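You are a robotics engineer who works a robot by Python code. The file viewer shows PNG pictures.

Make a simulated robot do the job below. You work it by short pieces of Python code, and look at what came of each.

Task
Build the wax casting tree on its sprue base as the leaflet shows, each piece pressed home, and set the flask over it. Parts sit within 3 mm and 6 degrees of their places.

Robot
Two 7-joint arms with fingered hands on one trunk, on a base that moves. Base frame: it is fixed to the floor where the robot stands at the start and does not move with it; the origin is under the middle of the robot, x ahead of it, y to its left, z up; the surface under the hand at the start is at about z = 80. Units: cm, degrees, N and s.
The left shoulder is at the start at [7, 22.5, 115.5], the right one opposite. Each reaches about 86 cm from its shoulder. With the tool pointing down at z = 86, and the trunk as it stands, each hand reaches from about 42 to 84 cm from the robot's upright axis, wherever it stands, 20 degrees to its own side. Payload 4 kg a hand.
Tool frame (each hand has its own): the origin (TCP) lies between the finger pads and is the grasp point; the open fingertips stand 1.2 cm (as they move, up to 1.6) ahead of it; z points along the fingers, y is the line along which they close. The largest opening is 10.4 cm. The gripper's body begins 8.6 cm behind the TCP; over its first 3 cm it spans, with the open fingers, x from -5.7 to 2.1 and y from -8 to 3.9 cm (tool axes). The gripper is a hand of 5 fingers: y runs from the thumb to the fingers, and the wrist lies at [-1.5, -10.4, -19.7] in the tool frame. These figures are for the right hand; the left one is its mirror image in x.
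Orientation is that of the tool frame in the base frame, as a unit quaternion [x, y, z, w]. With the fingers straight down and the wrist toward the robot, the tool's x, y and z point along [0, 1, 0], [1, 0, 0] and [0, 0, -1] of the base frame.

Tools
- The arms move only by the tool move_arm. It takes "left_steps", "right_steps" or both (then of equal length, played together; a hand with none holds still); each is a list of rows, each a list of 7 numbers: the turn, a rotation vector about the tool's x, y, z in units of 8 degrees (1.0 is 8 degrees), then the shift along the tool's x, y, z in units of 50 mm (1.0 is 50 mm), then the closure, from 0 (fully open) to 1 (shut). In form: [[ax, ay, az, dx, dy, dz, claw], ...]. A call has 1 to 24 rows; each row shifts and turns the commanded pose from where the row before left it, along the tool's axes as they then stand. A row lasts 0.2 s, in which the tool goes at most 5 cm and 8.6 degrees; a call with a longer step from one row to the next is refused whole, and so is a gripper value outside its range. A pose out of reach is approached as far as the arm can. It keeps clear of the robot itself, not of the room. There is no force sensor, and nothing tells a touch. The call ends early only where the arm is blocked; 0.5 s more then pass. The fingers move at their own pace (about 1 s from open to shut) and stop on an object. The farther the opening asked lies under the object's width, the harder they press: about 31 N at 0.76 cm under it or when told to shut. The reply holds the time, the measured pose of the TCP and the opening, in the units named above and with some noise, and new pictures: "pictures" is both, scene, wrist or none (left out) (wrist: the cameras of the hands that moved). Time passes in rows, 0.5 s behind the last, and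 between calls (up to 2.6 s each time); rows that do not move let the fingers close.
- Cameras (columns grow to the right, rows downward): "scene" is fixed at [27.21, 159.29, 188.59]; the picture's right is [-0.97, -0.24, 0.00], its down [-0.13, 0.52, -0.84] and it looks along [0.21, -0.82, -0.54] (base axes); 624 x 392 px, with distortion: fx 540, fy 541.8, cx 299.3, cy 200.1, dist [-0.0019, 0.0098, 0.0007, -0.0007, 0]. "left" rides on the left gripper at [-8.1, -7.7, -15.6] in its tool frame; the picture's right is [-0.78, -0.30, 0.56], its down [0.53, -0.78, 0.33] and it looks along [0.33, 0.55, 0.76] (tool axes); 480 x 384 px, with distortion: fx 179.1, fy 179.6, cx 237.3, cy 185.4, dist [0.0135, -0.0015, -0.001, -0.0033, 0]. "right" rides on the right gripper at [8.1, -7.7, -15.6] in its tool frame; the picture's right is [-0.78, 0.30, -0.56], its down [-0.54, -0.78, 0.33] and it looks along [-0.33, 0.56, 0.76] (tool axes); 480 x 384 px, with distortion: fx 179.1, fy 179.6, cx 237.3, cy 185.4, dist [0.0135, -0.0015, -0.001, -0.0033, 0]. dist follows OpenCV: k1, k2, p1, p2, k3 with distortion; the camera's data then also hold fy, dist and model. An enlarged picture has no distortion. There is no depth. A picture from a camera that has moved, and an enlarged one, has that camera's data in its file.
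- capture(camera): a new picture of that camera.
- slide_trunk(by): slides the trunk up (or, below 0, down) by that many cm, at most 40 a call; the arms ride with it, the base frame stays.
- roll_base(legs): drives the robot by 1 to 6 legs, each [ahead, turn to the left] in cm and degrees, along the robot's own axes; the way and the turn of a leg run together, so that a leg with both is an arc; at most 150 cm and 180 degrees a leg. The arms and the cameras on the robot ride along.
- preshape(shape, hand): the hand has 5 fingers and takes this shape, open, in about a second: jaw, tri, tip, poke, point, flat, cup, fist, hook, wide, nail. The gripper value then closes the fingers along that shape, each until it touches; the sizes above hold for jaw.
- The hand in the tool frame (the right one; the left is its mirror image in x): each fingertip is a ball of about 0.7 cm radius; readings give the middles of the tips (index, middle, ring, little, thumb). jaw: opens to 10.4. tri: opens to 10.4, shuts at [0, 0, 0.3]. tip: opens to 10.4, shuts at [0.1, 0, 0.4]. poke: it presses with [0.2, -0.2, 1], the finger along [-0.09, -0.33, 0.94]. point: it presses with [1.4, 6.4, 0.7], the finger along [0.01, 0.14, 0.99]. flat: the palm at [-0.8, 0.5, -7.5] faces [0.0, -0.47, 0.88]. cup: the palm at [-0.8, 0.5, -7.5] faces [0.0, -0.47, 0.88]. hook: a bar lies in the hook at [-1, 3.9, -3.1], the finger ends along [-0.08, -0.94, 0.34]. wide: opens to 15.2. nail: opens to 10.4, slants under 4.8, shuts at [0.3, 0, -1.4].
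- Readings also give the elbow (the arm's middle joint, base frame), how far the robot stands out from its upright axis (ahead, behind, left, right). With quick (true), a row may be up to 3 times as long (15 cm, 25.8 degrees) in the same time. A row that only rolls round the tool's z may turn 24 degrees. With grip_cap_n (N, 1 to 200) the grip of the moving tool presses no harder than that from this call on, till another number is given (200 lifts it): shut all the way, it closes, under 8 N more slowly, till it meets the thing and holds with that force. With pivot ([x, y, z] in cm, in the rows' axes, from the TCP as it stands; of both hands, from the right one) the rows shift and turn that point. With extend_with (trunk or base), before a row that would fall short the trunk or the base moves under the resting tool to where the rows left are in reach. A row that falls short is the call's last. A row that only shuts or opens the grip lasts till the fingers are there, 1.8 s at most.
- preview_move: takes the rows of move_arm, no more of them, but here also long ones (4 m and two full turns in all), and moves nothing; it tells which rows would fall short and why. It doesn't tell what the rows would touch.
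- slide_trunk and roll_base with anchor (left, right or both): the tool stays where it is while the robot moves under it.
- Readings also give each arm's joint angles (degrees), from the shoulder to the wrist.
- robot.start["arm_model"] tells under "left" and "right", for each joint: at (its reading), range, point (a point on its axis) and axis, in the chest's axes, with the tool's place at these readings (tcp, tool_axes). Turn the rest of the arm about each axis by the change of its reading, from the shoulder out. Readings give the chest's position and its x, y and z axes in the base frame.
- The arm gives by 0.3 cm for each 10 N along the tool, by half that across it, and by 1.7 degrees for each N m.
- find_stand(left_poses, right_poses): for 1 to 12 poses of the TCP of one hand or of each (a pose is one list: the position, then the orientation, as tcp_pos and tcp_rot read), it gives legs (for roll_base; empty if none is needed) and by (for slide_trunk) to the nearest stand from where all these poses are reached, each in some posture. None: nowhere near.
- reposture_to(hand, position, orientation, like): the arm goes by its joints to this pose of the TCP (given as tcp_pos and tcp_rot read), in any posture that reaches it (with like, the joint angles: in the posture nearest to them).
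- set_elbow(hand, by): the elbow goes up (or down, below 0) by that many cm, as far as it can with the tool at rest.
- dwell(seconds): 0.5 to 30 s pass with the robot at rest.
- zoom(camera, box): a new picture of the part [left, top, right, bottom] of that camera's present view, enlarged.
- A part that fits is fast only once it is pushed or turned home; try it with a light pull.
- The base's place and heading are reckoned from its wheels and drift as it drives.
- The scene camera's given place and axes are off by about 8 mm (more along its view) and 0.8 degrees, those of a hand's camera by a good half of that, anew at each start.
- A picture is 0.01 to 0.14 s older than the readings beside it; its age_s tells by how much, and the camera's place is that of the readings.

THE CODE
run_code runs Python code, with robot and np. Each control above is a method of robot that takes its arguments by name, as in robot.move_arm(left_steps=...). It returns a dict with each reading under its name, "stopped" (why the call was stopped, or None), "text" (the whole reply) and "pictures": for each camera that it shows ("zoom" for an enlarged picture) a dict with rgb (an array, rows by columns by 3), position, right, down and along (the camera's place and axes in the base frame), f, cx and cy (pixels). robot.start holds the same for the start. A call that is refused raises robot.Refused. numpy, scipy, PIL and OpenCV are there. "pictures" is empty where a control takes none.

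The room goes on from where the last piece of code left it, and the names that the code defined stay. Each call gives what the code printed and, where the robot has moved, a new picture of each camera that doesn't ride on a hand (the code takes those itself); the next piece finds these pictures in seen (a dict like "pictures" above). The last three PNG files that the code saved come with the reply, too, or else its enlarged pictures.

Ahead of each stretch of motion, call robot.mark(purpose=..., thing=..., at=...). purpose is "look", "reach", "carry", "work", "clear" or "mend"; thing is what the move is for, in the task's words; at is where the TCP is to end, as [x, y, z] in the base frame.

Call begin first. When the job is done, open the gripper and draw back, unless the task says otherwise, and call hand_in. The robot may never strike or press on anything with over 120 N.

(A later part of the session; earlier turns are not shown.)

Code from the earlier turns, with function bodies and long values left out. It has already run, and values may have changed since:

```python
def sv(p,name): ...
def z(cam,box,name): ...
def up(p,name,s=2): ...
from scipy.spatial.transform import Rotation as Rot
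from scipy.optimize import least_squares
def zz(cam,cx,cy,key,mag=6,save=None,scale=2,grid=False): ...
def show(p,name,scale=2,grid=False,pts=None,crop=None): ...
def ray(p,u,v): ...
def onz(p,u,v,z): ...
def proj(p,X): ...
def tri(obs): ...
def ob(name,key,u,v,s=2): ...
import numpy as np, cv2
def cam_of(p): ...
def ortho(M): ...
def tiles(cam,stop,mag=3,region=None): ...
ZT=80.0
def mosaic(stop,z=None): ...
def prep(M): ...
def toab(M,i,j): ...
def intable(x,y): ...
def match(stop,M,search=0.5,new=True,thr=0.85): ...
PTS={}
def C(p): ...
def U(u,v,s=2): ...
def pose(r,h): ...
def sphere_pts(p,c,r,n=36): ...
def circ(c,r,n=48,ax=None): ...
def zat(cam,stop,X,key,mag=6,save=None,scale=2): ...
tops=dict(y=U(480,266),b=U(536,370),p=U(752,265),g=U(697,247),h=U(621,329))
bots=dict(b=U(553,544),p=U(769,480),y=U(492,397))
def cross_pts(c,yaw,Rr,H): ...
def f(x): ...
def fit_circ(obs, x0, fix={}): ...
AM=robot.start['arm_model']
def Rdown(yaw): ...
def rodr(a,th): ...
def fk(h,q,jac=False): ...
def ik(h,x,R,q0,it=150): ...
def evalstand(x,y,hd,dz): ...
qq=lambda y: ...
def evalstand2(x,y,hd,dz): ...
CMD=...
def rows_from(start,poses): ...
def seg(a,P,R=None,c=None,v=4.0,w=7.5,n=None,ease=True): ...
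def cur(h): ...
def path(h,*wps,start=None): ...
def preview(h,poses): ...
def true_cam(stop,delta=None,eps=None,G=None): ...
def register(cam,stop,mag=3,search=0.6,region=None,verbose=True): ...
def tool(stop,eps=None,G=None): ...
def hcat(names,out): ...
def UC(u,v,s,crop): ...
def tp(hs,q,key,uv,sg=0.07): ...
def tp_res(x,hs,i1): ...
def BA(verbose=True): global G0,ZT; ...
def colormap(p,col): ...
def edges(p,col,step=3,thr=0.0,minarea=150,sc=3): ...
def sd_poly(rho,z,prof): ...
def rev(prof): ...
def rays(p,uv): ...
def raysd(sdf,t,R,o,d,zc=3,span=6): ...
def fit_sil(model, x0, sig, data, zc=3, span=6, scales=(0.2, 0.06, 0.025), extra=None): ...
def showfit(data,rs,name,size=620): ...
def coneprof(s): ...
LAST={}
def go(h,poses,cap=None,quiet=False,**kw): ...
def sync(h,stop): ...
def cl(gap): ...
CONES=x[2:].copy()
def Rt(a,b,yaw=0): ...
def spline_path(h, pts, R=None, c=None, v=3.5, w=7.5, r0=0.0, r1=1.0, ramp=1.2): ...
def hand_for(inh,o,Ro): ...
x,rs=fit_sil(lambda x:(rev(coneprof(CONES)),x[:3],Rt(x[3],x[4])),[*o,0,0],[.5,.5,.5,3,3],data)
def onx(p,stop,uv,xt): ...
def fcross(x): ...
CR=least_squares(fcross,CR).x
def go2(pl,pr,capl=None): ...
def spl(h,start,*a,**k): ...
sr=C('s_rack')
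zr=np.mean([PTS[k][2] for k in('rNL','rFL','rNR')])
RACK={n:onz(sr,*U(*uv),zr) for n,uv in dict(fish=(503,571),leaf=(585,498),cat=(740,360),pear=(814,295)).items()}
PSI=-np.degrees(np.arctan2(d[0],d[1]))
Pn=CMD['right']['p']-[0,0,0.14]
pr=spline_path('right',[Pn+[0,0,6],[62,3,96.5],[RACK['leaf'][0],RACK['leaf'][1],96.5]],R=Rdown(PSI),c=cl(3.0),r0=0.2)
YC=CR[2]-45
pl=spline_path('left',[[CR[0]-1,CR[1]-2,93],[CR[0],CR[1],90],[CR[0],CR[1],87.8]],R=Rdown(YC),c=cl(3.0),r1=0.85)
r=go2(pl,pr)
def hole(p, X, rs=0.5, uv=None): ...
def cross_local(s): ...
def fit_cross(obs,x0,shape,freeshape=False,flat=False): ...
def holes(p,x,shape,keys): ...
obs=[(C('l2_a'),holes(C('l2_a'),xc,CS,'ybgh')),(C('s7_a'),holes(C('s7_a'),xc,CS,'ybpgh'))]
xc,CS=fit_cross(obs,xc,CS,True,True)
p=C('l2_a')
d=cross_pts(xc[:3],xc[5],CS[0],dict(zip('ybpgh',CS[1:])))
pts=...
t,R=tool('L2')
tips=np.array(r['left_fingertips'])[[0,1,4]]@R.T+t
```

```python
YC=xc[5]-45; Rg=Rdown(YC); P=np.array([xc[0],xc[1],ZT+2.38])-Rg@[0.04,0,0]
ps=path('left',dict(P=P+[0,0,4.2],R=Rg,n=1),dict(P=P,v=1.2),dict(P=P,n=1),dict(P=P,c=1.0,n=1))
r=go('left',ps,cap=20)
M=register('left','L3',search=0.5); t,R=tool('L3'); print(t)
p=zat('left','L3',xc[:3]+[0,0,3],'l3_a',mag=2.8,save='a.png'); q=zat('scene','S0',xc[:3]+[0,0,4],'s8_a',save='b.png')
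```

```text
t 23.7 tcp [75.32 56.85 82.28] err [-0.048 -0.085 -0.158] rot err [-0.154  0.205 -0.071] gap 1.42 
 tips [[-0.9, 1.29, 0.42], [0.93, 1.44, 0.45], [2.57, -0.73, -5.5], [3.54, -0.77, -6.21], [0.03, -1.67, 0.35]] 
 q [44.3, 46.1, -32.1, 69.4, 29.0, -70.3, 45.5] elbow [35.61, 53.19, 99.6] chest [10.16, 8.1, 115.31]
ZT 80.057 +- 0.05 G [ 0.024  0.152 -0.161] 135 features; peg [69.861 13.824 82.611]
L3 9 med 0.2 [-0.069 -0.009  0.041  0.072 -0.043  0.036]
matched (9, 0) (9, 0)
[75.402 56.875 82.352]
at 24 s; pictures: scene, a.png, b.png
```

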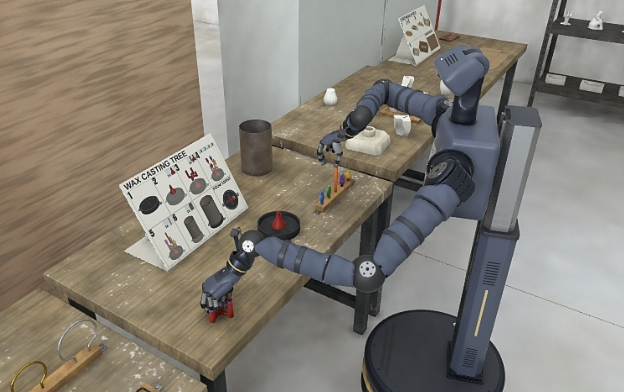

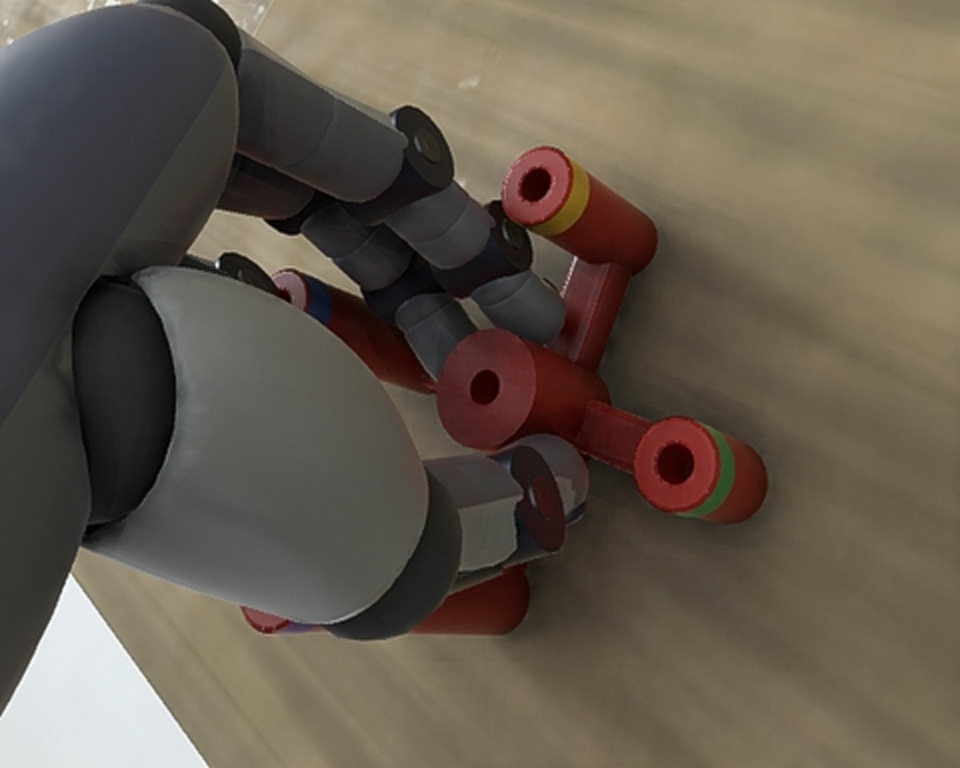

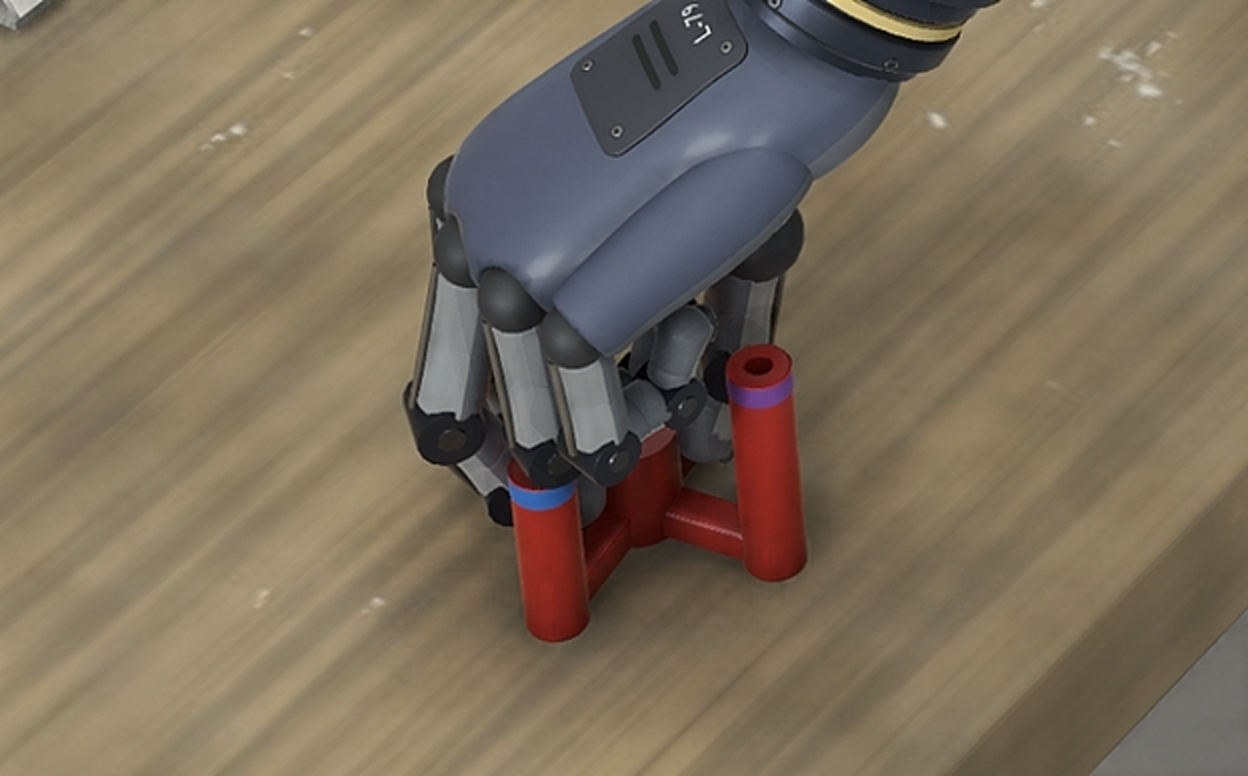

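```python
def sd_cyl(P,c,r,z0,z1):
    a=np.hypot(P[...,0]-c[0],P[...,1]-c[1])-r; b=np.abs(P[...,2]-(z0+z1)/2)-(z1-z0)/2
    return np.minimum(np.maximum(a,b),0)+np.hypot(np.maximum(a,0),np.maximum(b,0))
CS=np.array([3.7,3.5,4.8,6.1,2.2,2.8]); CL=cross_local(CS)
def sd_cross(P): 
    return np.min([sd_cyl(P,v,1.1 if k=='h' else 0.75,0,v[2]) for k,v in CL.items()],0)
def fit_cross2(x0,pics,keys,name='a.png'):
    x=np.array(x0,float)
    for it in range(2):
        obs=[(p,holes(p,x,CS,k)) for p,k in zip(pics,keys)]
        def extra(x):
            R=Rt(*x[3:6]); r=[]
            for p,hs in obs:
                for k,uv in hs.items():
                    o,dd=ray(p,*uv); r+=list(np.cross(x[:3]+R@CL[k]-o,dd)/0.02)
            return r
        data=[]
        for p in pics:
            e=edges(p,'red',step=4); o,d=rays(p,e); data.append((p,e[abs(raysd(sd_cross,x[:3],Rt(*x[3:6]),o,d,3,7))<0.6]))
        x,rs=fit_sil(lambda x:(sd_cross,x[:3],Rt(*x[3:6])),x,[.5,.5,.5,3,3,3],data,3,7,scales=(0.08,0.025),extra=extra)
    print('hole res',np.round(np.linalg.norm(np.reshape(extra(x),(-1,3)),axis=1)*0.02,3)); showfit(data,rs,name,560); return x
x=fit_cross2(xc,[p,q],['ygh','p']); INH=(R.T@(x[:3]-t),R.T@Rt(*x[3:6])); print(INH[0])
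CONE1=np.r_[PTS['peg'][:2],ZT+1.4]
P1,R1=hand_for(INH,CONE1+[0,0,6.0+0.8],Rt(0,0,PSI)); print(P1)
CMD['left']['p'][:2]=t[:2]
ps=spline_path('left',[[t[0],t[1],87],[73,42,92.5],[P1[0],P1[1],92.5],P1],R=R1,r0=0.07,r1=0.92); print(len(ps),preview('left',ps)[:30])
robot.mark(purpose="carry",thing="red wax cross with four posts",at=[float(P1[0]),float(P1[1]),88.6])
r=go('left',ps)
M=register('left','L4',search=0.6); sync('left','L4'); M=register('right','R8',search=0.4)
t,R=tool('L4'); o=t+R@INH[0]
p=zat('left','L4',o+[0,0,2],'l4_b',mag=2.8); q=zat('scene','S0',o+[0,0,0],'s9_a',save='b.png'); pr_=zat('right','R8',o+[0,0,0.5],'r8_a',mag=2.6,save='c.png')
show(p,'a.png')
```

```text
fit [75.338 56.973 80.064  0.083  0.041 80.374] 
 +- [0.007 0.012 0.013 0.166 0.135 0.109] inl 221 / 410 rms 0.018
fit [75.338 56.973 80.064  0.078  0.044 80.37 ] 
 +- [0.007 0.012 0.013 0.171 0.135 0.109] inl 221 / 411 rms 0.018
hole res [0.009 0.008 0.002 0.006]
[0.112 0.018 2.287]
[69.757 13.778 90.544]
18 every row is in reach
left fin
t 27.7 tcp [69.99 13.77 90.54] err [ 0.233 -0.008 -0.004] rot err [ 0.059  0.462 -0.003] gap 1.47 
 tips [[-0.83, 1.19, 0.32], [0.87, 1.41, 0.42], [2.49, -0.41, -6.61], [3.71, -0.63, -7.12], [-0.09, -1.49, 0.19]] 
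 q [56.8, 23.5, -46.0, 84.6, 66.7, -77.6, -18.9] elbow [44.08, 41.9, 99.49] chest [10.18, 8.09, 115.5]
ZT 80.063 +- 0.048 G [ 0.041  0.143 -0.16 ] 138 features; peg [69.866 13.808 82.615]
L4 65 med 0.34 [ 0.025  0.04  -0.014 -0.004  0.066 -0.005]
matched (66, 0) (65, 1)
seen tool [69.927 13.832 90.492] minus cmd [ 0.17   0.054 -0.052] rot [0.029 0.422 0.061]
ZT 80.065 +- 0.048 G [ 0.041  0.155 -0.164] 143 features; peg [69.867 13.814 82.617]
R8 73 med 0.24 [ 0.046  0.006  0.073  0.025  0.037 -0.006]
matched (73, 0) (73, 0)
at 28 s; pictures: scene, b.png, c.png, a.png
```

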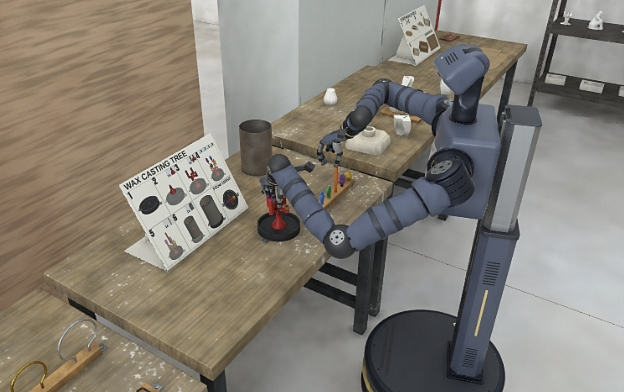

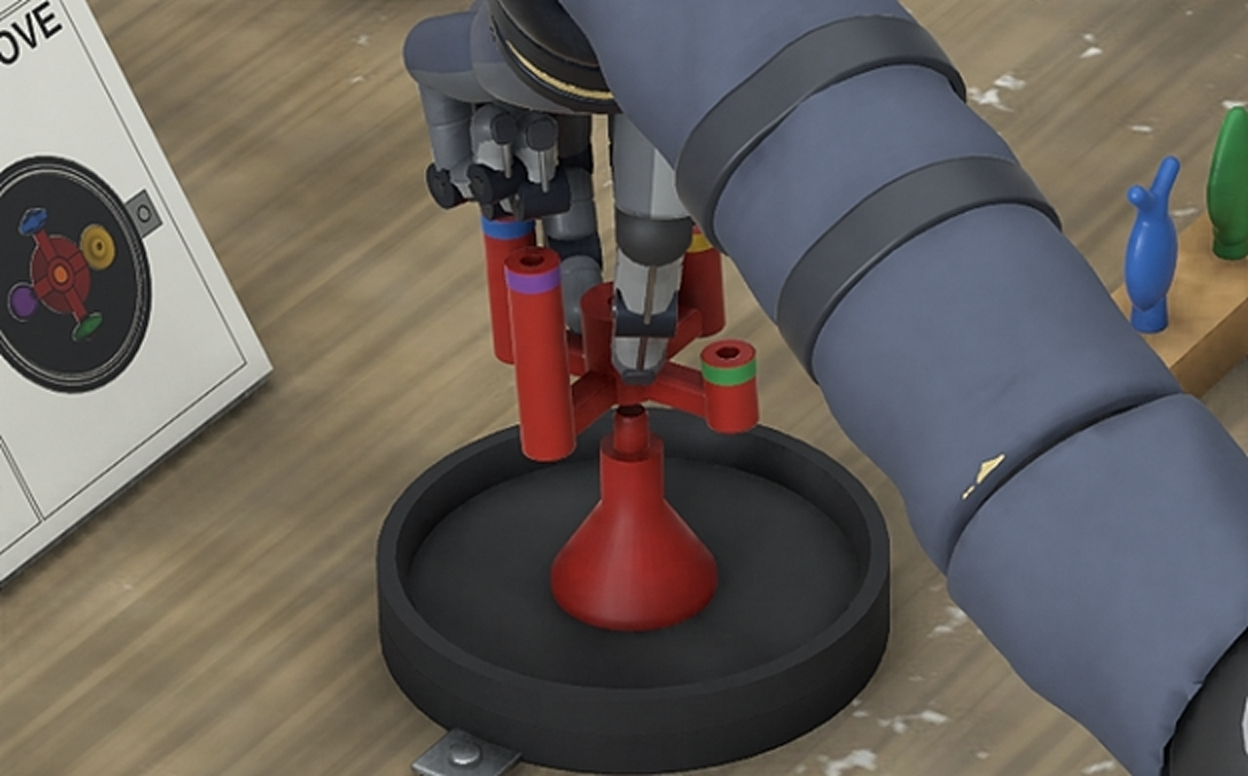

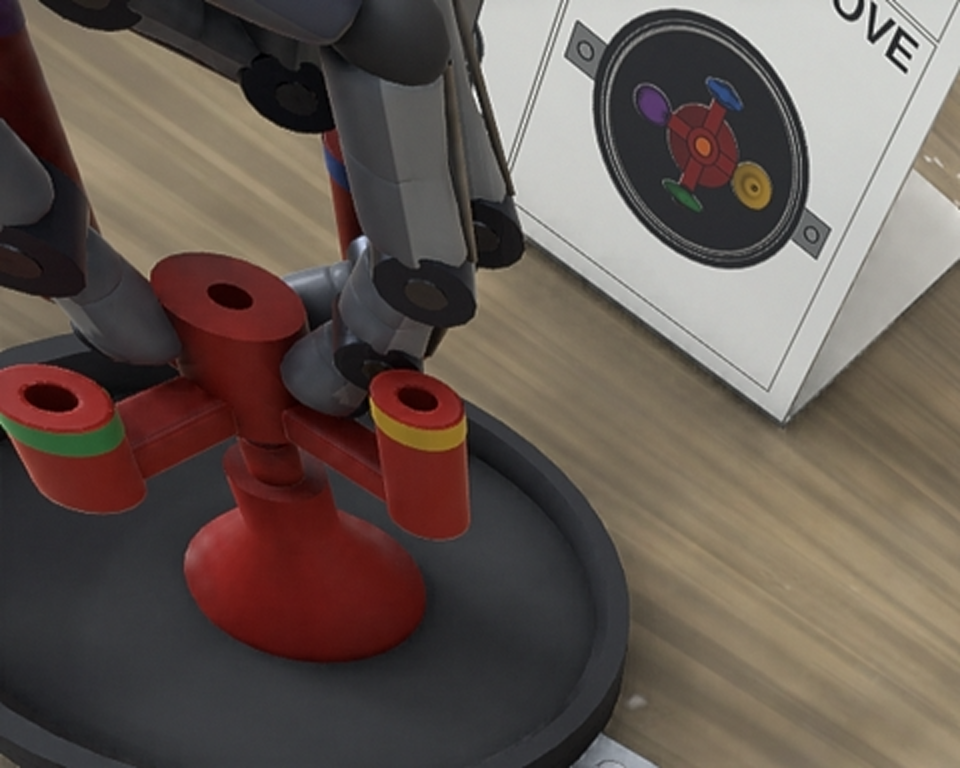

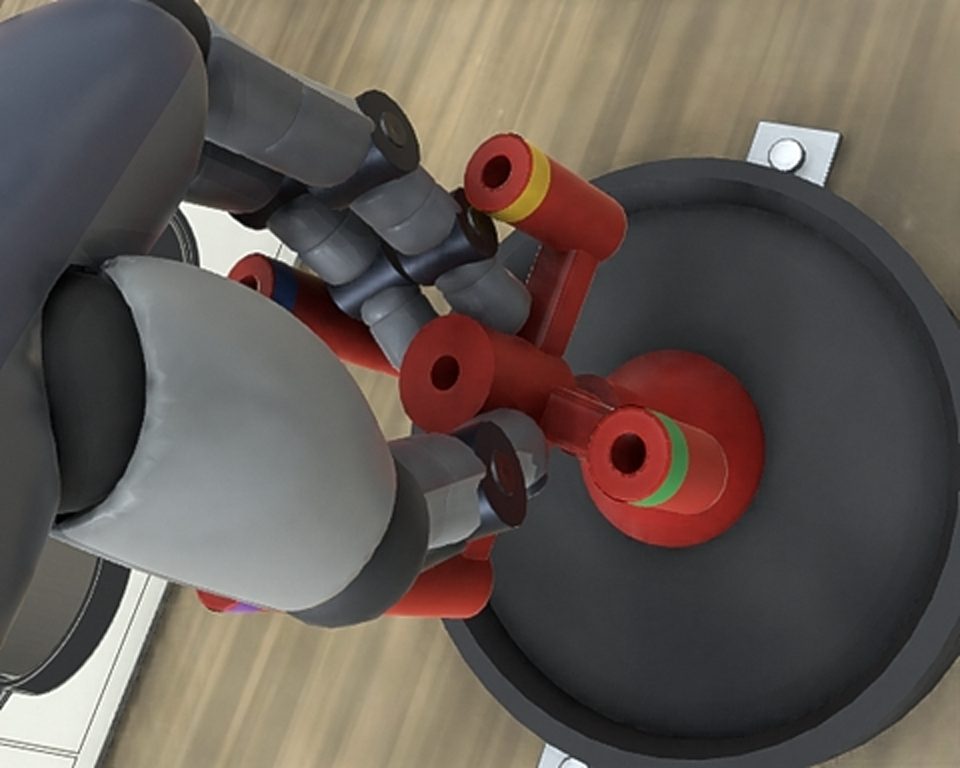

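```python
Ro=R@INH[1]; rv=np.degrees(Rot.from_matrix(Ro@rodr([0,0,1],np.radians(-PSI))).as_rotvec())
xs,_=fit_cross([(p,dict(y=U(495,171),h=U(444,372),g=U(628,452))),(q,dict(p=U(531,260),g=U(728,353))),(pr_,dict(h=U(229,296),g=U(50,397),y=U(417,399)))],np.r_[o,rv[0],rv[1],PSI],CS)
x=fit_cross2(xs,[p,q,pr_],['ygh','pg','ygh'])
data=[]
for pp in (p,q,pr_):
    e=edges(pp,'red'); oo,d=rays(pp,e); data.append((pp,e[abs(raysd(rev(coneprof(CONES)),CONE1,np.eye(3),oo,d))<0.3]))
xk,rs=fit_sil(lambda x:(rev(coneprof(CONES)),x[:3],Rt(x[3],x[4])),[*CONE1,0,0],[.5,.5,.5,1,1],data,scales=(0.05,0.025)); showfit(data,rs,'b.png',500)
print('tip',xk[:3]+Rt(xk[3],xk[4])@[0,0,6],'peg',PTS['peg'])
```

```text
cross [ 69.989  13.855  88.31    0.449   3.3   -20.173   3.7     3.5     4.8     6.1     2.2     2.8  ] 
 +- [0.015 0.017 0.013 0.229 0.225 0.186] max res 0.026
fit [ 70.005  13.85   88.331   0.528   2.93  -20.314] 
 +- [0.008 0.007 0.009 0.118 0.133 0.093] inl 321 / 722 rms 0.022
fit [ 70.006  13.851  88.331   0.543   2.915 -20.305] 
 +- [0.008 0.008 0.009 0.124 0.129 0.095] inl 322 / 720 rms 0.022
hole res [0.05  0.045 0.021 0.045 0.016 0.028 0.007 0.024]
fit [69.859 13.798 81.485  0.03  -0.087] 
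 +- [0.007 0.006 0.011 0.146 0.134] inl 281 / 303 rms 0.012
tip [69.849 13.795 87.485] peg [69.867 13.814 82.617]
at 28 s; pictures: a.png, b.png
```

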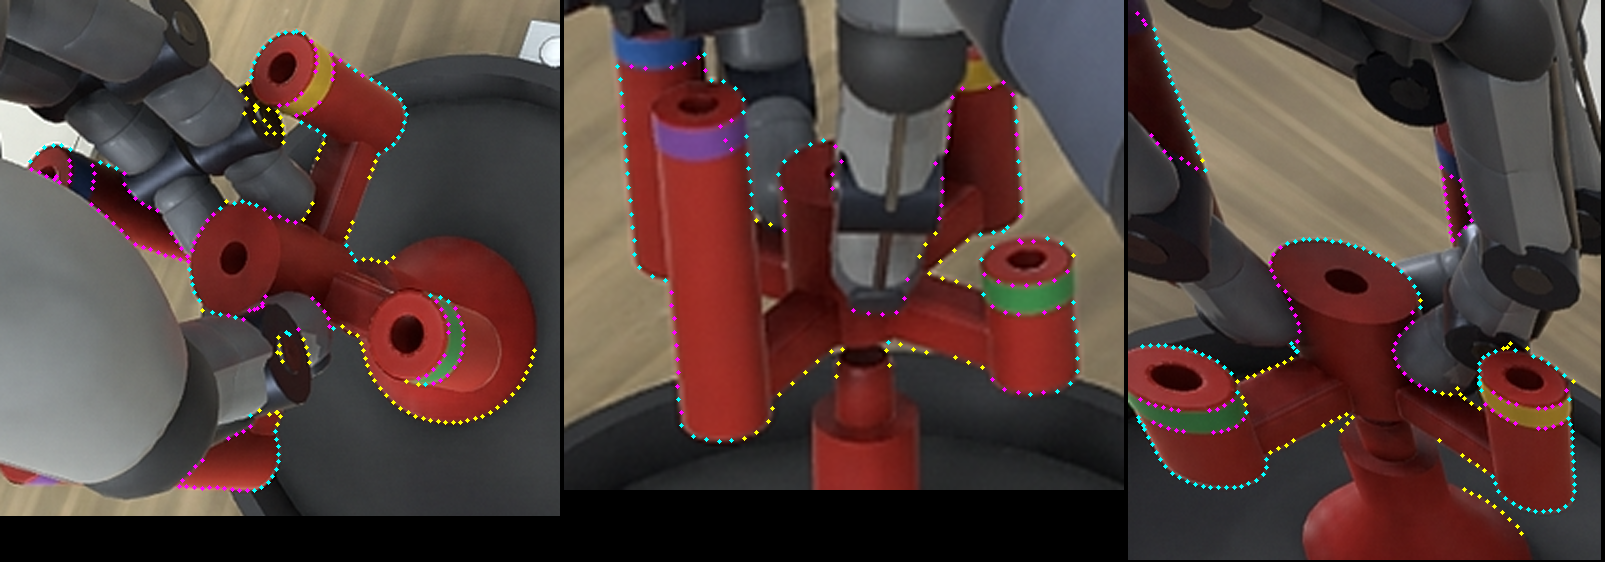

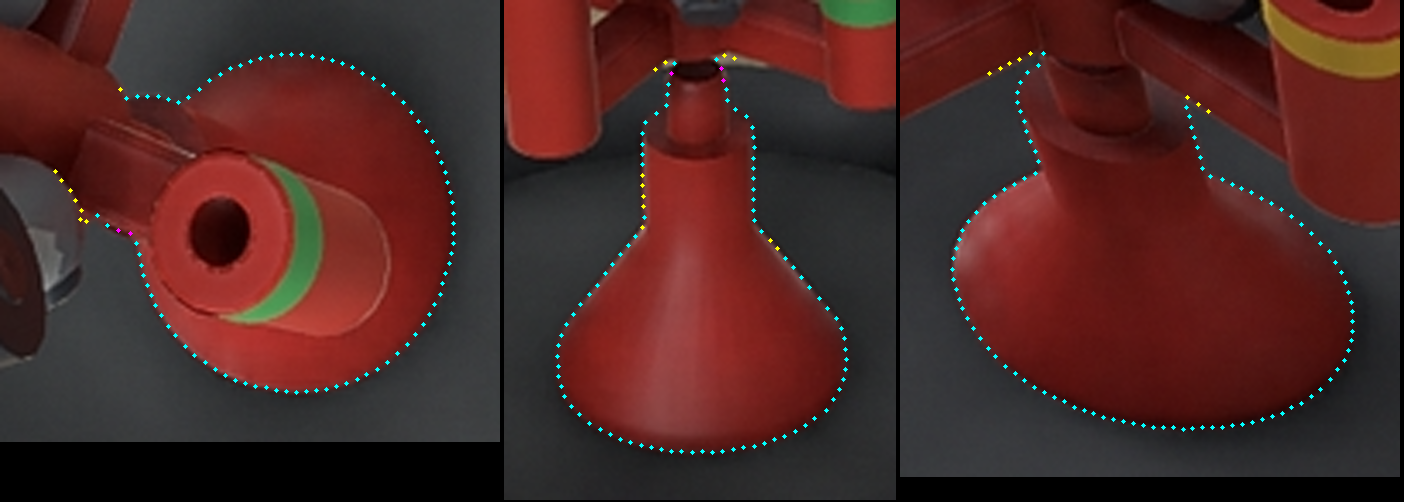

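```python
t,R=tool('L4'); INH=(R.T@(x[:3]-t),R.T@Rt(*x[3:6])); AX=np.array([69.854,13.798]); ZS=xk[2]+4.8
P1,R1=hand_for(INH,[*AX,ZS+1.5],Rt(0,0,PSI)); P2=P1-[0,0,1.5]
ps=path('left',dict(P=P1,R=R1,n=2),dict(P=P1,n=1),dict(P=P2,v=0.4),dict(P=P2-[0,0,0.5],n=2),dict(P=P2-[0,0,0.5],n=1))
robot.mark(purpose="work",thing="red wax cross with four posts",at=[float(v) for v in P2])
r=go('left',ps)
M=register('left','L5',search=0.6); t,R=tool('L5'); print('tool',t,'cmd',CMD['left']['p']); M=register('right','R9',search=0.4,verbose=False)
o=np.r_[AX,ZS]
p=zat('left','L5',o+[0,0,2],'l5_b',mag=2.8); q=zat('scene','S0',o+[0,0,0],'s10_a',save='b.png'); pr_=zat('right','R9',o+[0,0,1.5],'r9_a',mag=2.6,save='c.png')
x=fit_cross2([*o,0,0,PSI],[p,q,pr_],['ygh','pg','ygh']); print('peg',PTS['peg'],ZS)
```

```text
t 30.1 tcp [69.75 13.73 88.5 ] err [ 0.086 -0.073  0.559] rot err [-0.023 -0.485 -0.133] gap 1.45 
 tips [[-0.83, 1.19, 0.32], [0.99, 1.36, 0.34], [2.49, -0.41, -6.61], [3.71, -0.63, -7.12], [-0.09, -1.49, 0.19]] 
 q [52.8, 24.9, -46.3, 88.0, 63.1, -72.8, -18.5] elbow [42.8, 42.8, 98.32] chest [10.11, 8.13, 115.56]
ZT 80.054 +- 0.047 G [ 0.051  0.136 -0.158] 143 features; peg [69.867 13.789 82.606]
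L5 56 med 0.3 [-0.013  0.074 -0.066 -0.017 -0.027  0.089]
matched (58, 0) (56, 5)
tool [69.651 13.735 88.402] cmd [69.664 13.803 87.941]
matched (73, 0) (73, 0)
fit [ 69.856  13.774  86.251  -0.232   0.263 -20.77 ] 
 +- [0.008 0.006 0.009 0.112 0.121 0.081] inl 346 / 680 rms 0.017
fit [ 69.856  13.774  86.252  -0.243   0.267 -20.778] 
 +- [0.008 0.006 0.009 0.114 0.12  0.082] inl 347 / 694 rms 0.017
hole res [0.008 0.013 0.006 0.032 0.01  0.008 0.009 0.004]
peg [69.866 13.794 82.604] 86.28530112509927
at 30 s; pictures: scene, b.png, c.png, a.png
```

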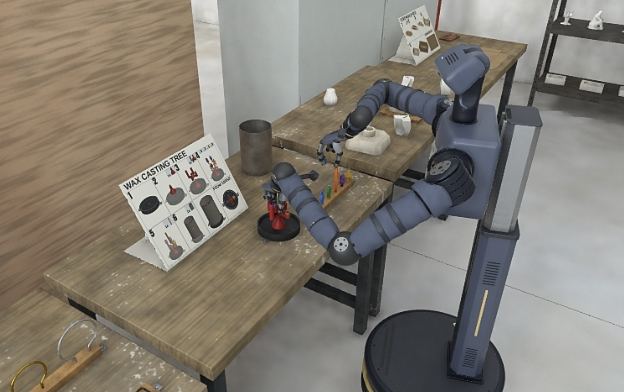

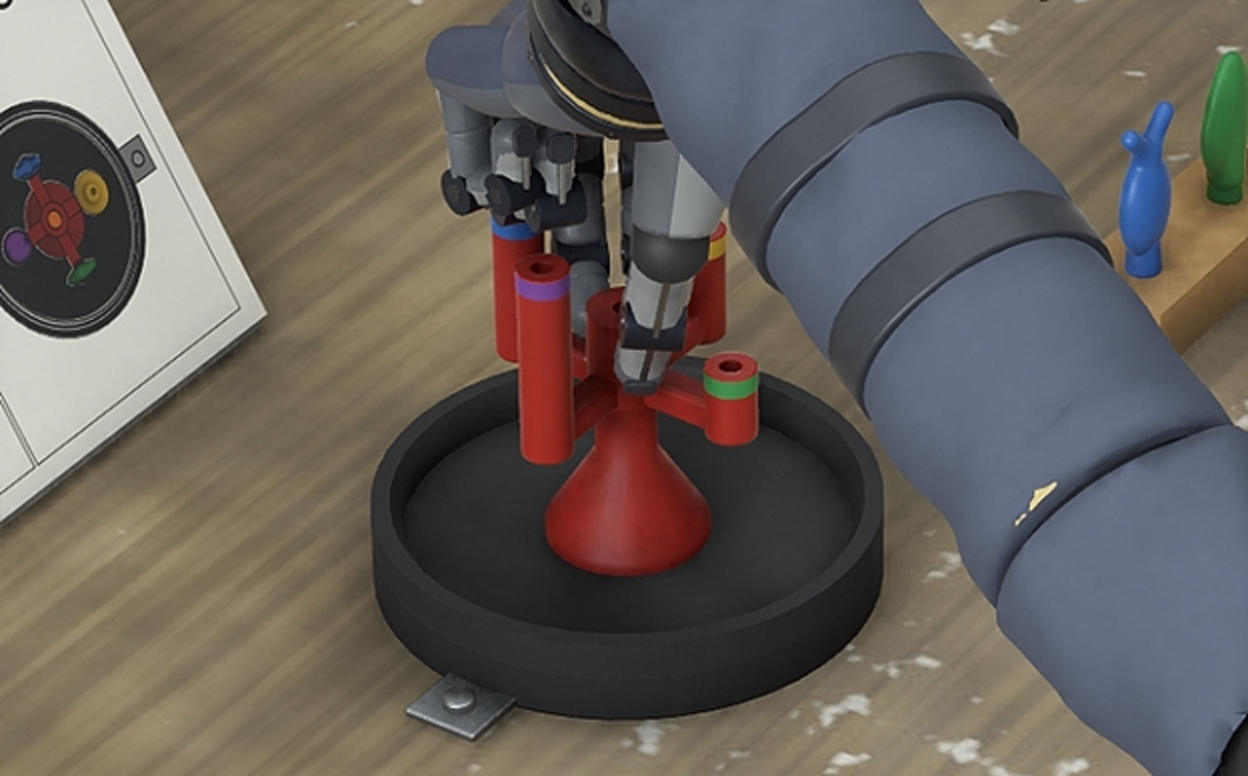

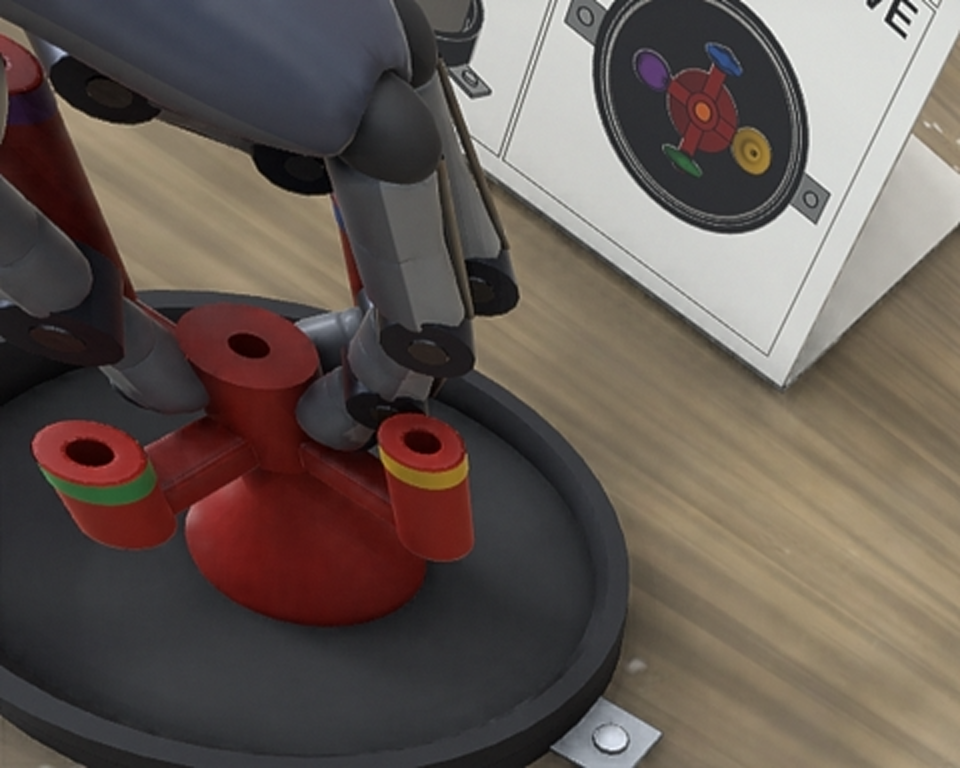

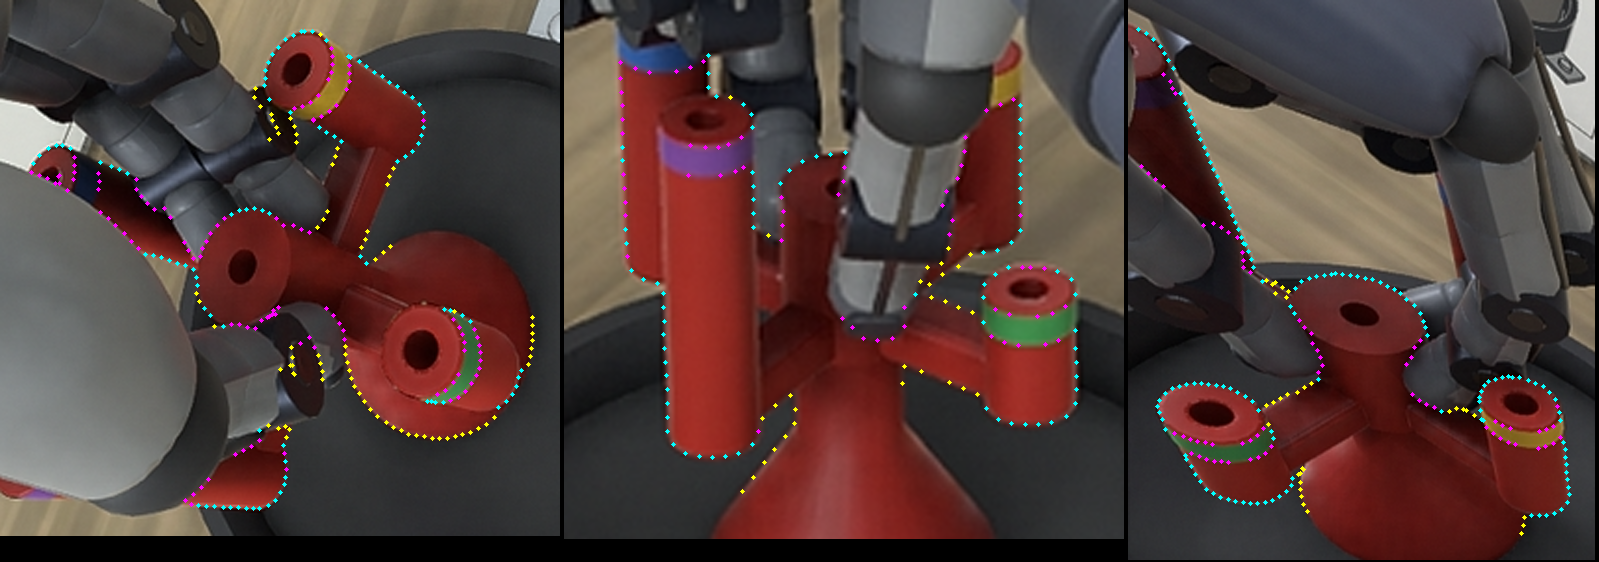

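```python
zc0=x[2]; Pn=CMD['left']['p']+[0,0,0.48]
r=go('left',path('left',dict(P=Pn+[0,0,0.16],n=2)))
M=register('left','L6',search=0.6,verbose=False); t,R=tool('L6'); print('tool',t,'cmd',CMD['left']['p'])
p=zat('left','L6',o+[0,0,2],'l6_b',mag=2.8); q=zat('scene','S0',o+[0,0,0],'s11_a')
x=fit_cross2(x,[p,q],['ygh','pg']); print('rise',x[2]-zc0,PTS['peg'])
```

```text
t 31.0 tcp [69.69 13.69 88.55] err [ 0.026 -0.113 -0.031] rot err [ 0.006 -0.125 -0.244] gap 1.29 
 tips [[-0.78, 1.24, 0.34], [0.85, 1.33, 0.39], [2.49, -0.41, -6.61], [3.71, -0.63, -7.12], [-0.09, -1.49, 0.19]] 
 q [53.1, 24.9, -46.3, 88.0, 63.3, -73.3, -18.3] elbow [42.7, 42.9, 98.49] chest [10.21, 7.98, 115.52]
matched (63, 0) (63, 2)
tool [69.655 13.747 88.508] cmd [69.664 13.803 88.581]
fit [ 69.84   13.77   86.274   0.079   0.168 -20.923] 
 +- [0.009 0.009 0.014 0.147 0.144 0.106] inl 205 / 456 rms 0.019
fit [ 69.84   13.771  86.275   0.117   0.168 -20.917] 
 +- [0.01  0.009 0.013 0.139 0.142 0.11 ] inl 205 / 453 rms 0.019
hole res [0.022 0.022 0.014 0.016 0.011]
rise 0.022901748121341825 [69.864 13.783 82.605]
at 31 s; pictures: scene, a.png
```

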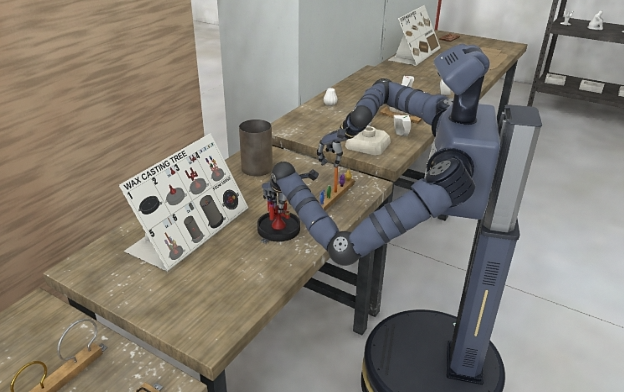

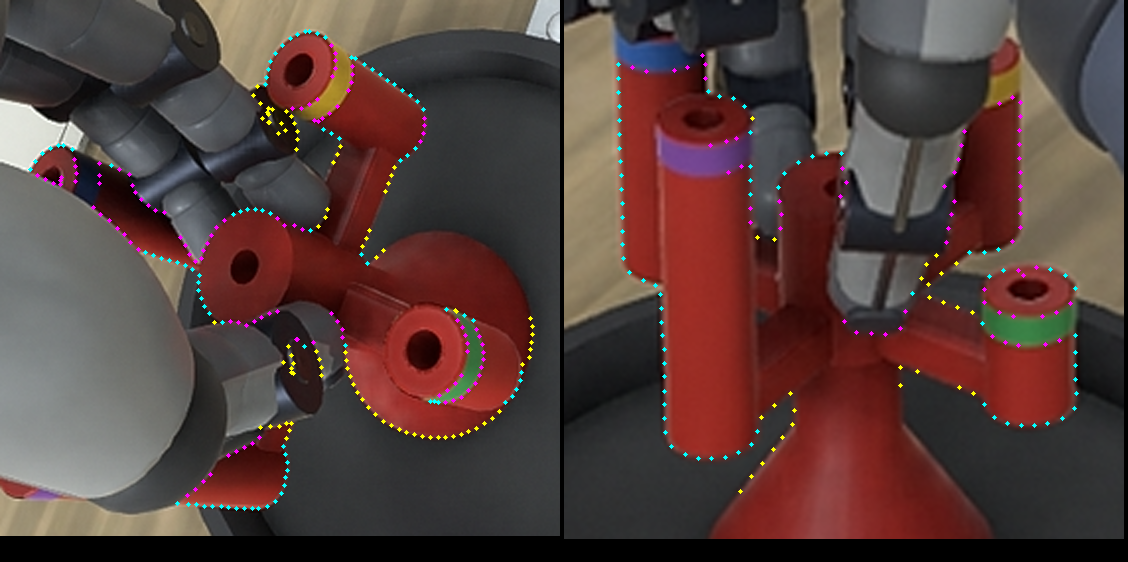

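```python
r=go('left',path('left',dict(P=Pn+[0,0,0.27],n=1)),quiet=True)
M=register('left','L7',search=0.6,verbose=False); t,R=tool('L7'); print('tool',t,'cmd',CMD['left']['p'])
p=zat('left','L7',o+[0,0,2],'l7_b',mag=2.8); q=zat('scene','S0',o+[0,0,0],'s12_a')
x=fit_cross2(x,[p,q],['ygh','pg']); print('rise',x[2]-zc0,PTS['peg'])
p=zat('right','R9',RACK['leaf']+[0,0,2.5],'r9_leaf',save='a.png'); p=zat('right','R9',RACK['fish']+[0,0,2.5],'r9_fish',save='b.png'); p=zat('scene','S0',RACK['leaf']+[-1.6,-4.7,4],'s12_rack',save='c.png')
```

```text
matched (63, 0) (63, 0)
tool [69.64  13.741 88.539] cmd [69.664 13.803 88.691]
fit [ 69.838  13.764  86.273   0.106   0.262 -20.937] 
 +- [0.01  0.009 0.013 0.142 0.149 0.108] inl 205 / 456 rms 0.02
fit [ 69.836  13.766  86.272   0.152   0.314 -20.943] 
 +- [0.01  0.009 0.013 0.139 0.144 0.108] inl 204 / 454 rms 0.02
hole res [0.018 0.025 0.015 0.016 0.01 ]
rise 0.02062718877897396 [69.863 13.776 82.606]
at 32 s; pictures: scene, a.png, b.png, c.png
```

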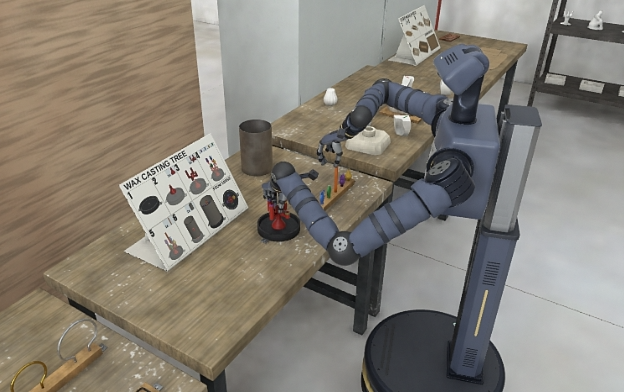

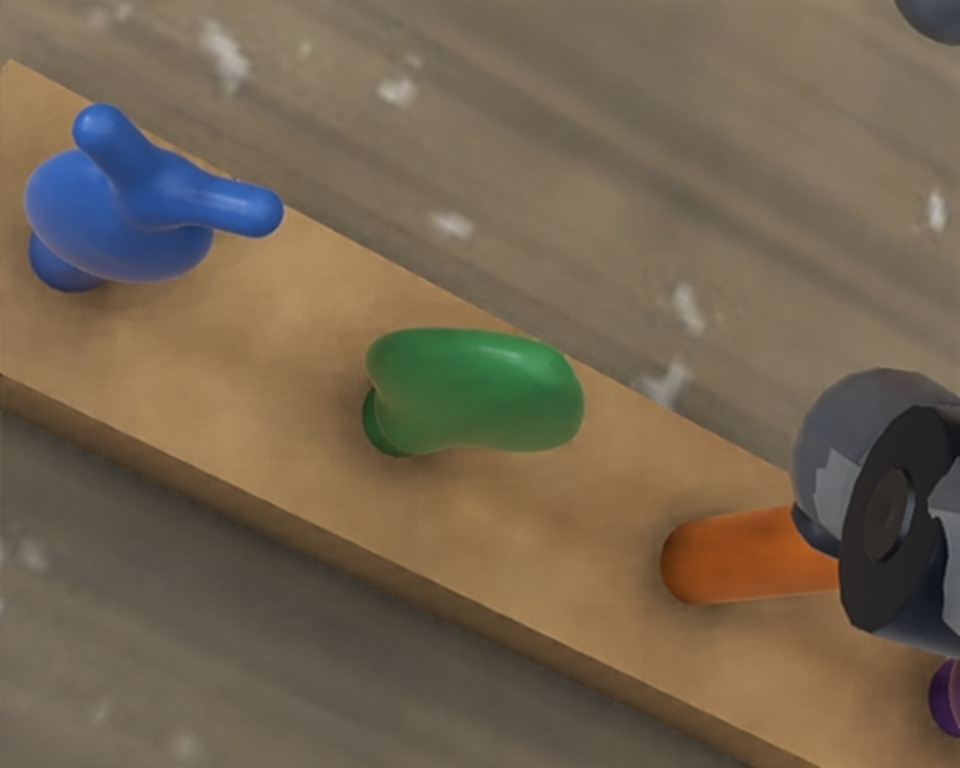

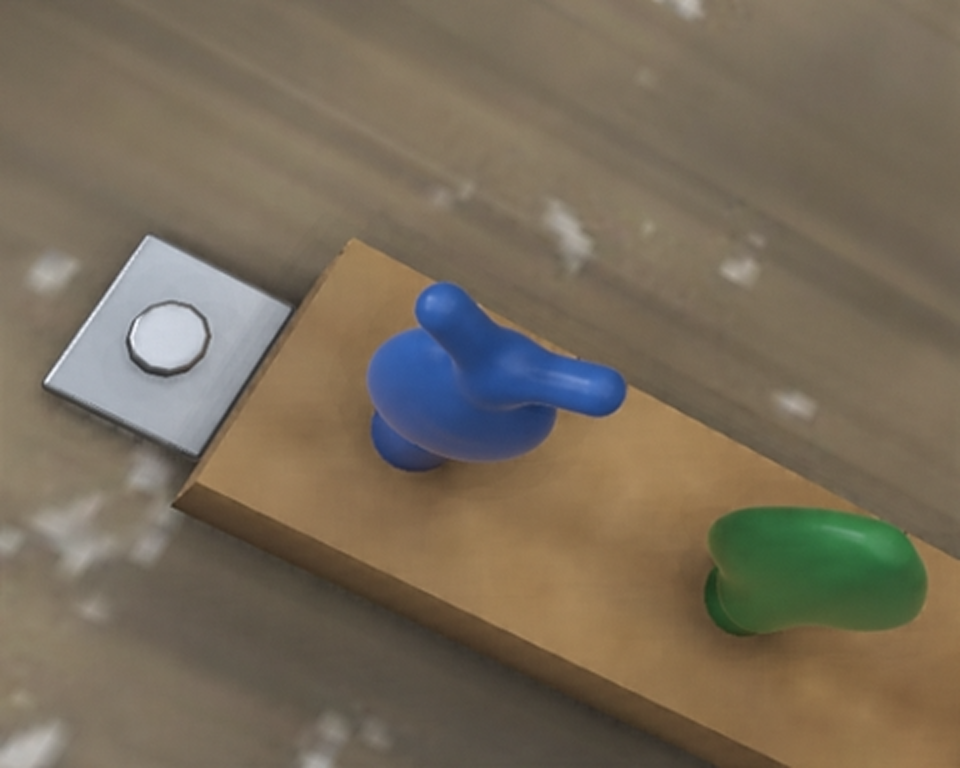

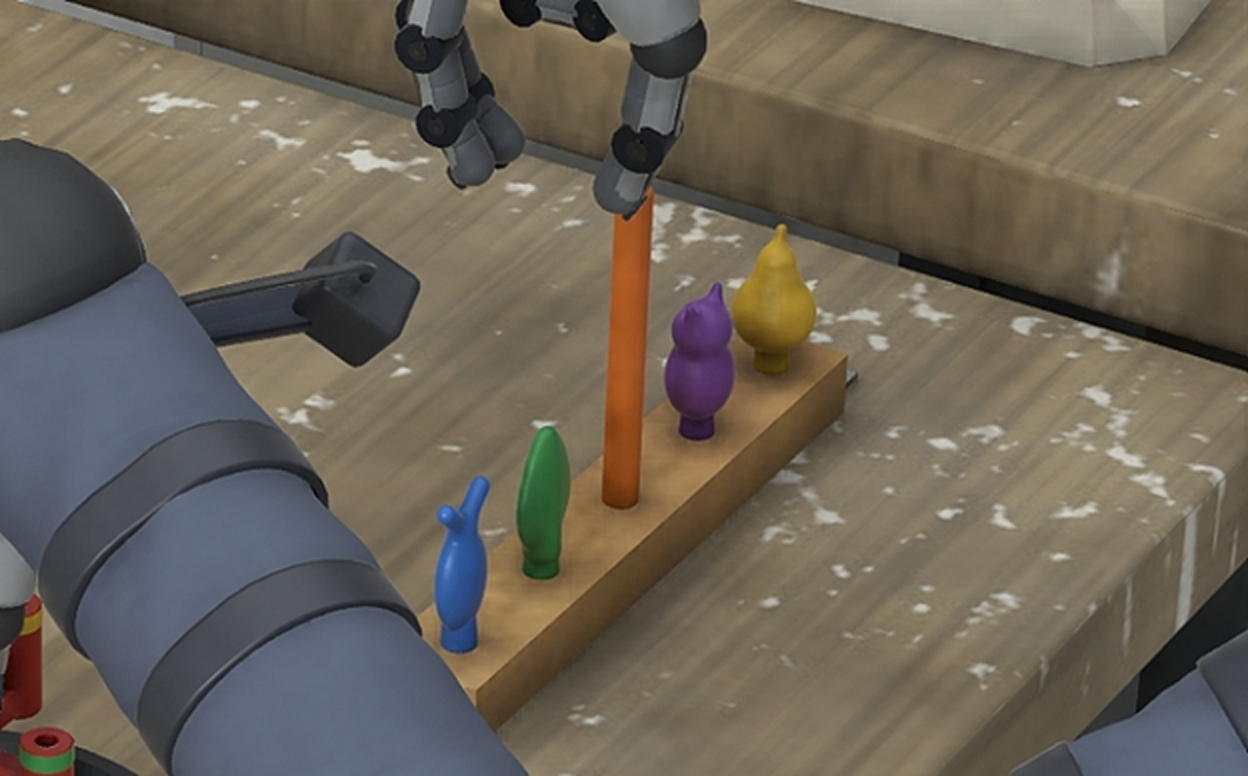

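```python
XC=x.copy()
def sd_ell(P,c,r):
    Q=P-np.array(c); r=np.array(r); k0=np.linalg.norm(Q/r,axis=-1); k1=np.linalg.norm(Q/r**2,axis=-1)+1e-9; return np.where(k0>0.3,k0*(k0-1)/k1,-r.min()*0.7)
def sd_cap(P,a,b,r):
    a=np.array(a);e=np.array(b)-a; Q=P-a; t=np.clip(Q@e/(e@e),0,1); return np.linalg.norm(Q-t[...,None]*e,axis=-1)-r
PIN=dict(r=0.28,L=0.0)
def stem(P,r,h=1.2):
    d=sd_cyl(P,(0,0),r,0,h)
    if PIN['L']>0: d=np.minimum(d,sd_cyl(P,(0,0),PIN['r'],-PIN['L'],0.1))
    return d
# local frame: x across the flat (forward), y along the rack, z up from the stem's foot
SDF={'leaf':lambda s:(lambda P:np.minimum(stem(P,s[0]),sd_ell(P,(0,0,s[1]),s[2:5]))),
 'fish':lambda s:(lambda P:np.min([stem(P,s[0]),sd_ell(P,(0,0,s[1]),s[2:5]),sd_cap(P,(0,0,s[5]),(0,s[6],s[7]),s[8]),sd_cap(P,(0,0,s[5]),(0,-s[6],s[7]),s[8])],0)),
 'cat':lambda s:(lambda P:np.min([stem(P,s[0]),sd_ell(P,(0,0,s[1]),s[2:5]),sd_ell(P,(0,0,s[5]),s[6:9]),sd_cap(P,(0,0.6,s[9]-0.7),(0,s[10],s[9]),0.17),sd_cap(P,(0,-0.6,s[9]-0.7),(0,-s[10],s[9]),0.17)],0)),
 'pear':lambda s:(lambda P:np.min([stem(P,s[0]),sd_ell(P,(0,0,s[1]),(s[2],s[2],s[3])),sd_ell(P,(0,0,s[4]),(s[5],s[5],s[6])),sd_cap(P,(0,0,4),(0,s[8],s[7]),0.18)],0)),
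 'rod':lambda s:(lambda P:stem(P,s[0],s[1]))}
SH={'leaf':[0.5,2.9,0.45,1.3,2.2],'fish':[0.5,2.3,0.7,1.1,1.7,3.9,0.95,5.1,0.28],'cat':[0.5,2.1,1.0,1.2,1.4,3.7,0.85,1.0,0.85,4.9,0.85],'pear':[0.5,2.0,1.35,1.3,3.2,0.75,1.2,5.0,-0.1],'rod':[0.55,11.1]}
COL={'leaf':'green','fish':'blue','cat':'purple','pear':'yellow','rod':'orange'}
zr=np.mean([PTS[k][2] for k in('rNL','rFL','rNR')]); sr=C('s_rack')
RACK={n:onz(sr,*U(*uv),zr) for n,uv in dict(fish=(503,571),leaf=(585,498),cat=(740,360),pear=(814,295)).items()}; RACK['rod']=(RACK['leaf']+RACK['cat'])/2
def near_edges(n,pics,x,gate=0.45,step=3):
    data=[]
    for p in pics:
        e=edges(p,COL[n],step=step,minarea=40)
        if not len(e): continue
        oo,d=rays(p,e); k=abs(raysd(SDF[n](SH[n]),x[:3],Rt(*x[3:6]),oo,d,5 if n=='rod' else 2.5,9 if n=='rod' else 5))<gate
        if k.sum()>5: data.append((p,e[k]))
    return data
FX={}
for n,keys,nm in [('leaf',['r9_leaf','r_rack1','s12_rack'],'t1.png'),('fish',['r9_fish','r_rack1','s12_rack'],'t2.png'),('cat',['r_rack2','s12_rack'],'t3.png'),('pear',['r_rack2','s12_rack'],'t4.png'),('rod',['r_rack2','s12_rack','r9_leaf','s2_a'],'t5.png')]:
    x0=np.r_[RACK[n],0,0,PSI]; data=near_edges(n,[C(k) for k in keys],x0); print(n)
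    x,rs=fit_sil(lambda x:(SDF[n](x[6:]),x[:3],Rt(*x[3:6])),np.r_[x0,SH[n]],np.r_[.3,.3,0,1,1,5 if n not in('rod','pear') else 0,[.2]*len(SH[n])],data,5 if n=='rod' else 2.5,9 if n=='rod' else 5,scales=(0.1,0.04))
    FX[n]=x[:6].copy(); SH[n]=x[6:].copy(); showfit(data,rs,nm,330)
hcat(['t1.png','t3.png'],'a.png');hcat(['t2.png','t4.png'],'b.png');hcat(['t5.png'],'c.png')
```

```text
leaf
fit [ 56.306  -6.994  82.187  -0.461   0.391 -18.887   0.581   2.732   0.496   1.378   2.14 ] 
 +- [0.019 0.025 0.    0.522 0.386 0.519 0.018 0.039 0.013 0.017 0.062] inl 132 / 216 rms 0.022
fish
fit [ 57.998  -2.224  82.187   0.4    -0.875 -20.488   0.519   2.46    0.61    1.124   1.908   3.961   1.056   5.135   0.264] 
 +- [0.014 0.024 0.    0.382 0.249 0.614 0.018 0.039 0.012 0.017 0.069 0.105 0.019 0.036 0.011] inl 161 / 275 rms 0.024
cat
fit [ 53.067 -16.434  82.187  -0.162  -0.093 -18.861   0.544   2.127   1.088   1.22    1.45    3.835   0.939   1.099   0.931   4.921   0.86 ] 
 +- [0.017 0.034 0.    0.659 0.377 2.074 0.018 0.04  0.011 0.022 0.062 0.054 0.02  0.029 0.074 0.056 0.045] inl 126 / 131 rms 0.01
pear
fit [ 51.424 -21.151  82.187   0.142   0.066 -19.045   0.558   2.067   1.402   1.278   3.314   0.717   1.327   5.036  -0.145] 
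 +- [0.016 0.031 0.    0.801 0.414 0.    0.02  0.028 0.006 0.041 0.133 0.033 0.15  0.073 0.1  ] inl 128 / 137 rms 0.013
rod
fit [ 54.701 -11.71   82.187  -0.011   0.018 -19.045   0.582  11.163] 
 +- [0.009 0.014 0.    0.107 0.068 0.    0.004 0.025] inl 214 / 297 rms 0.012
at 32 s; pictures: a.png, b.png, c.png
```

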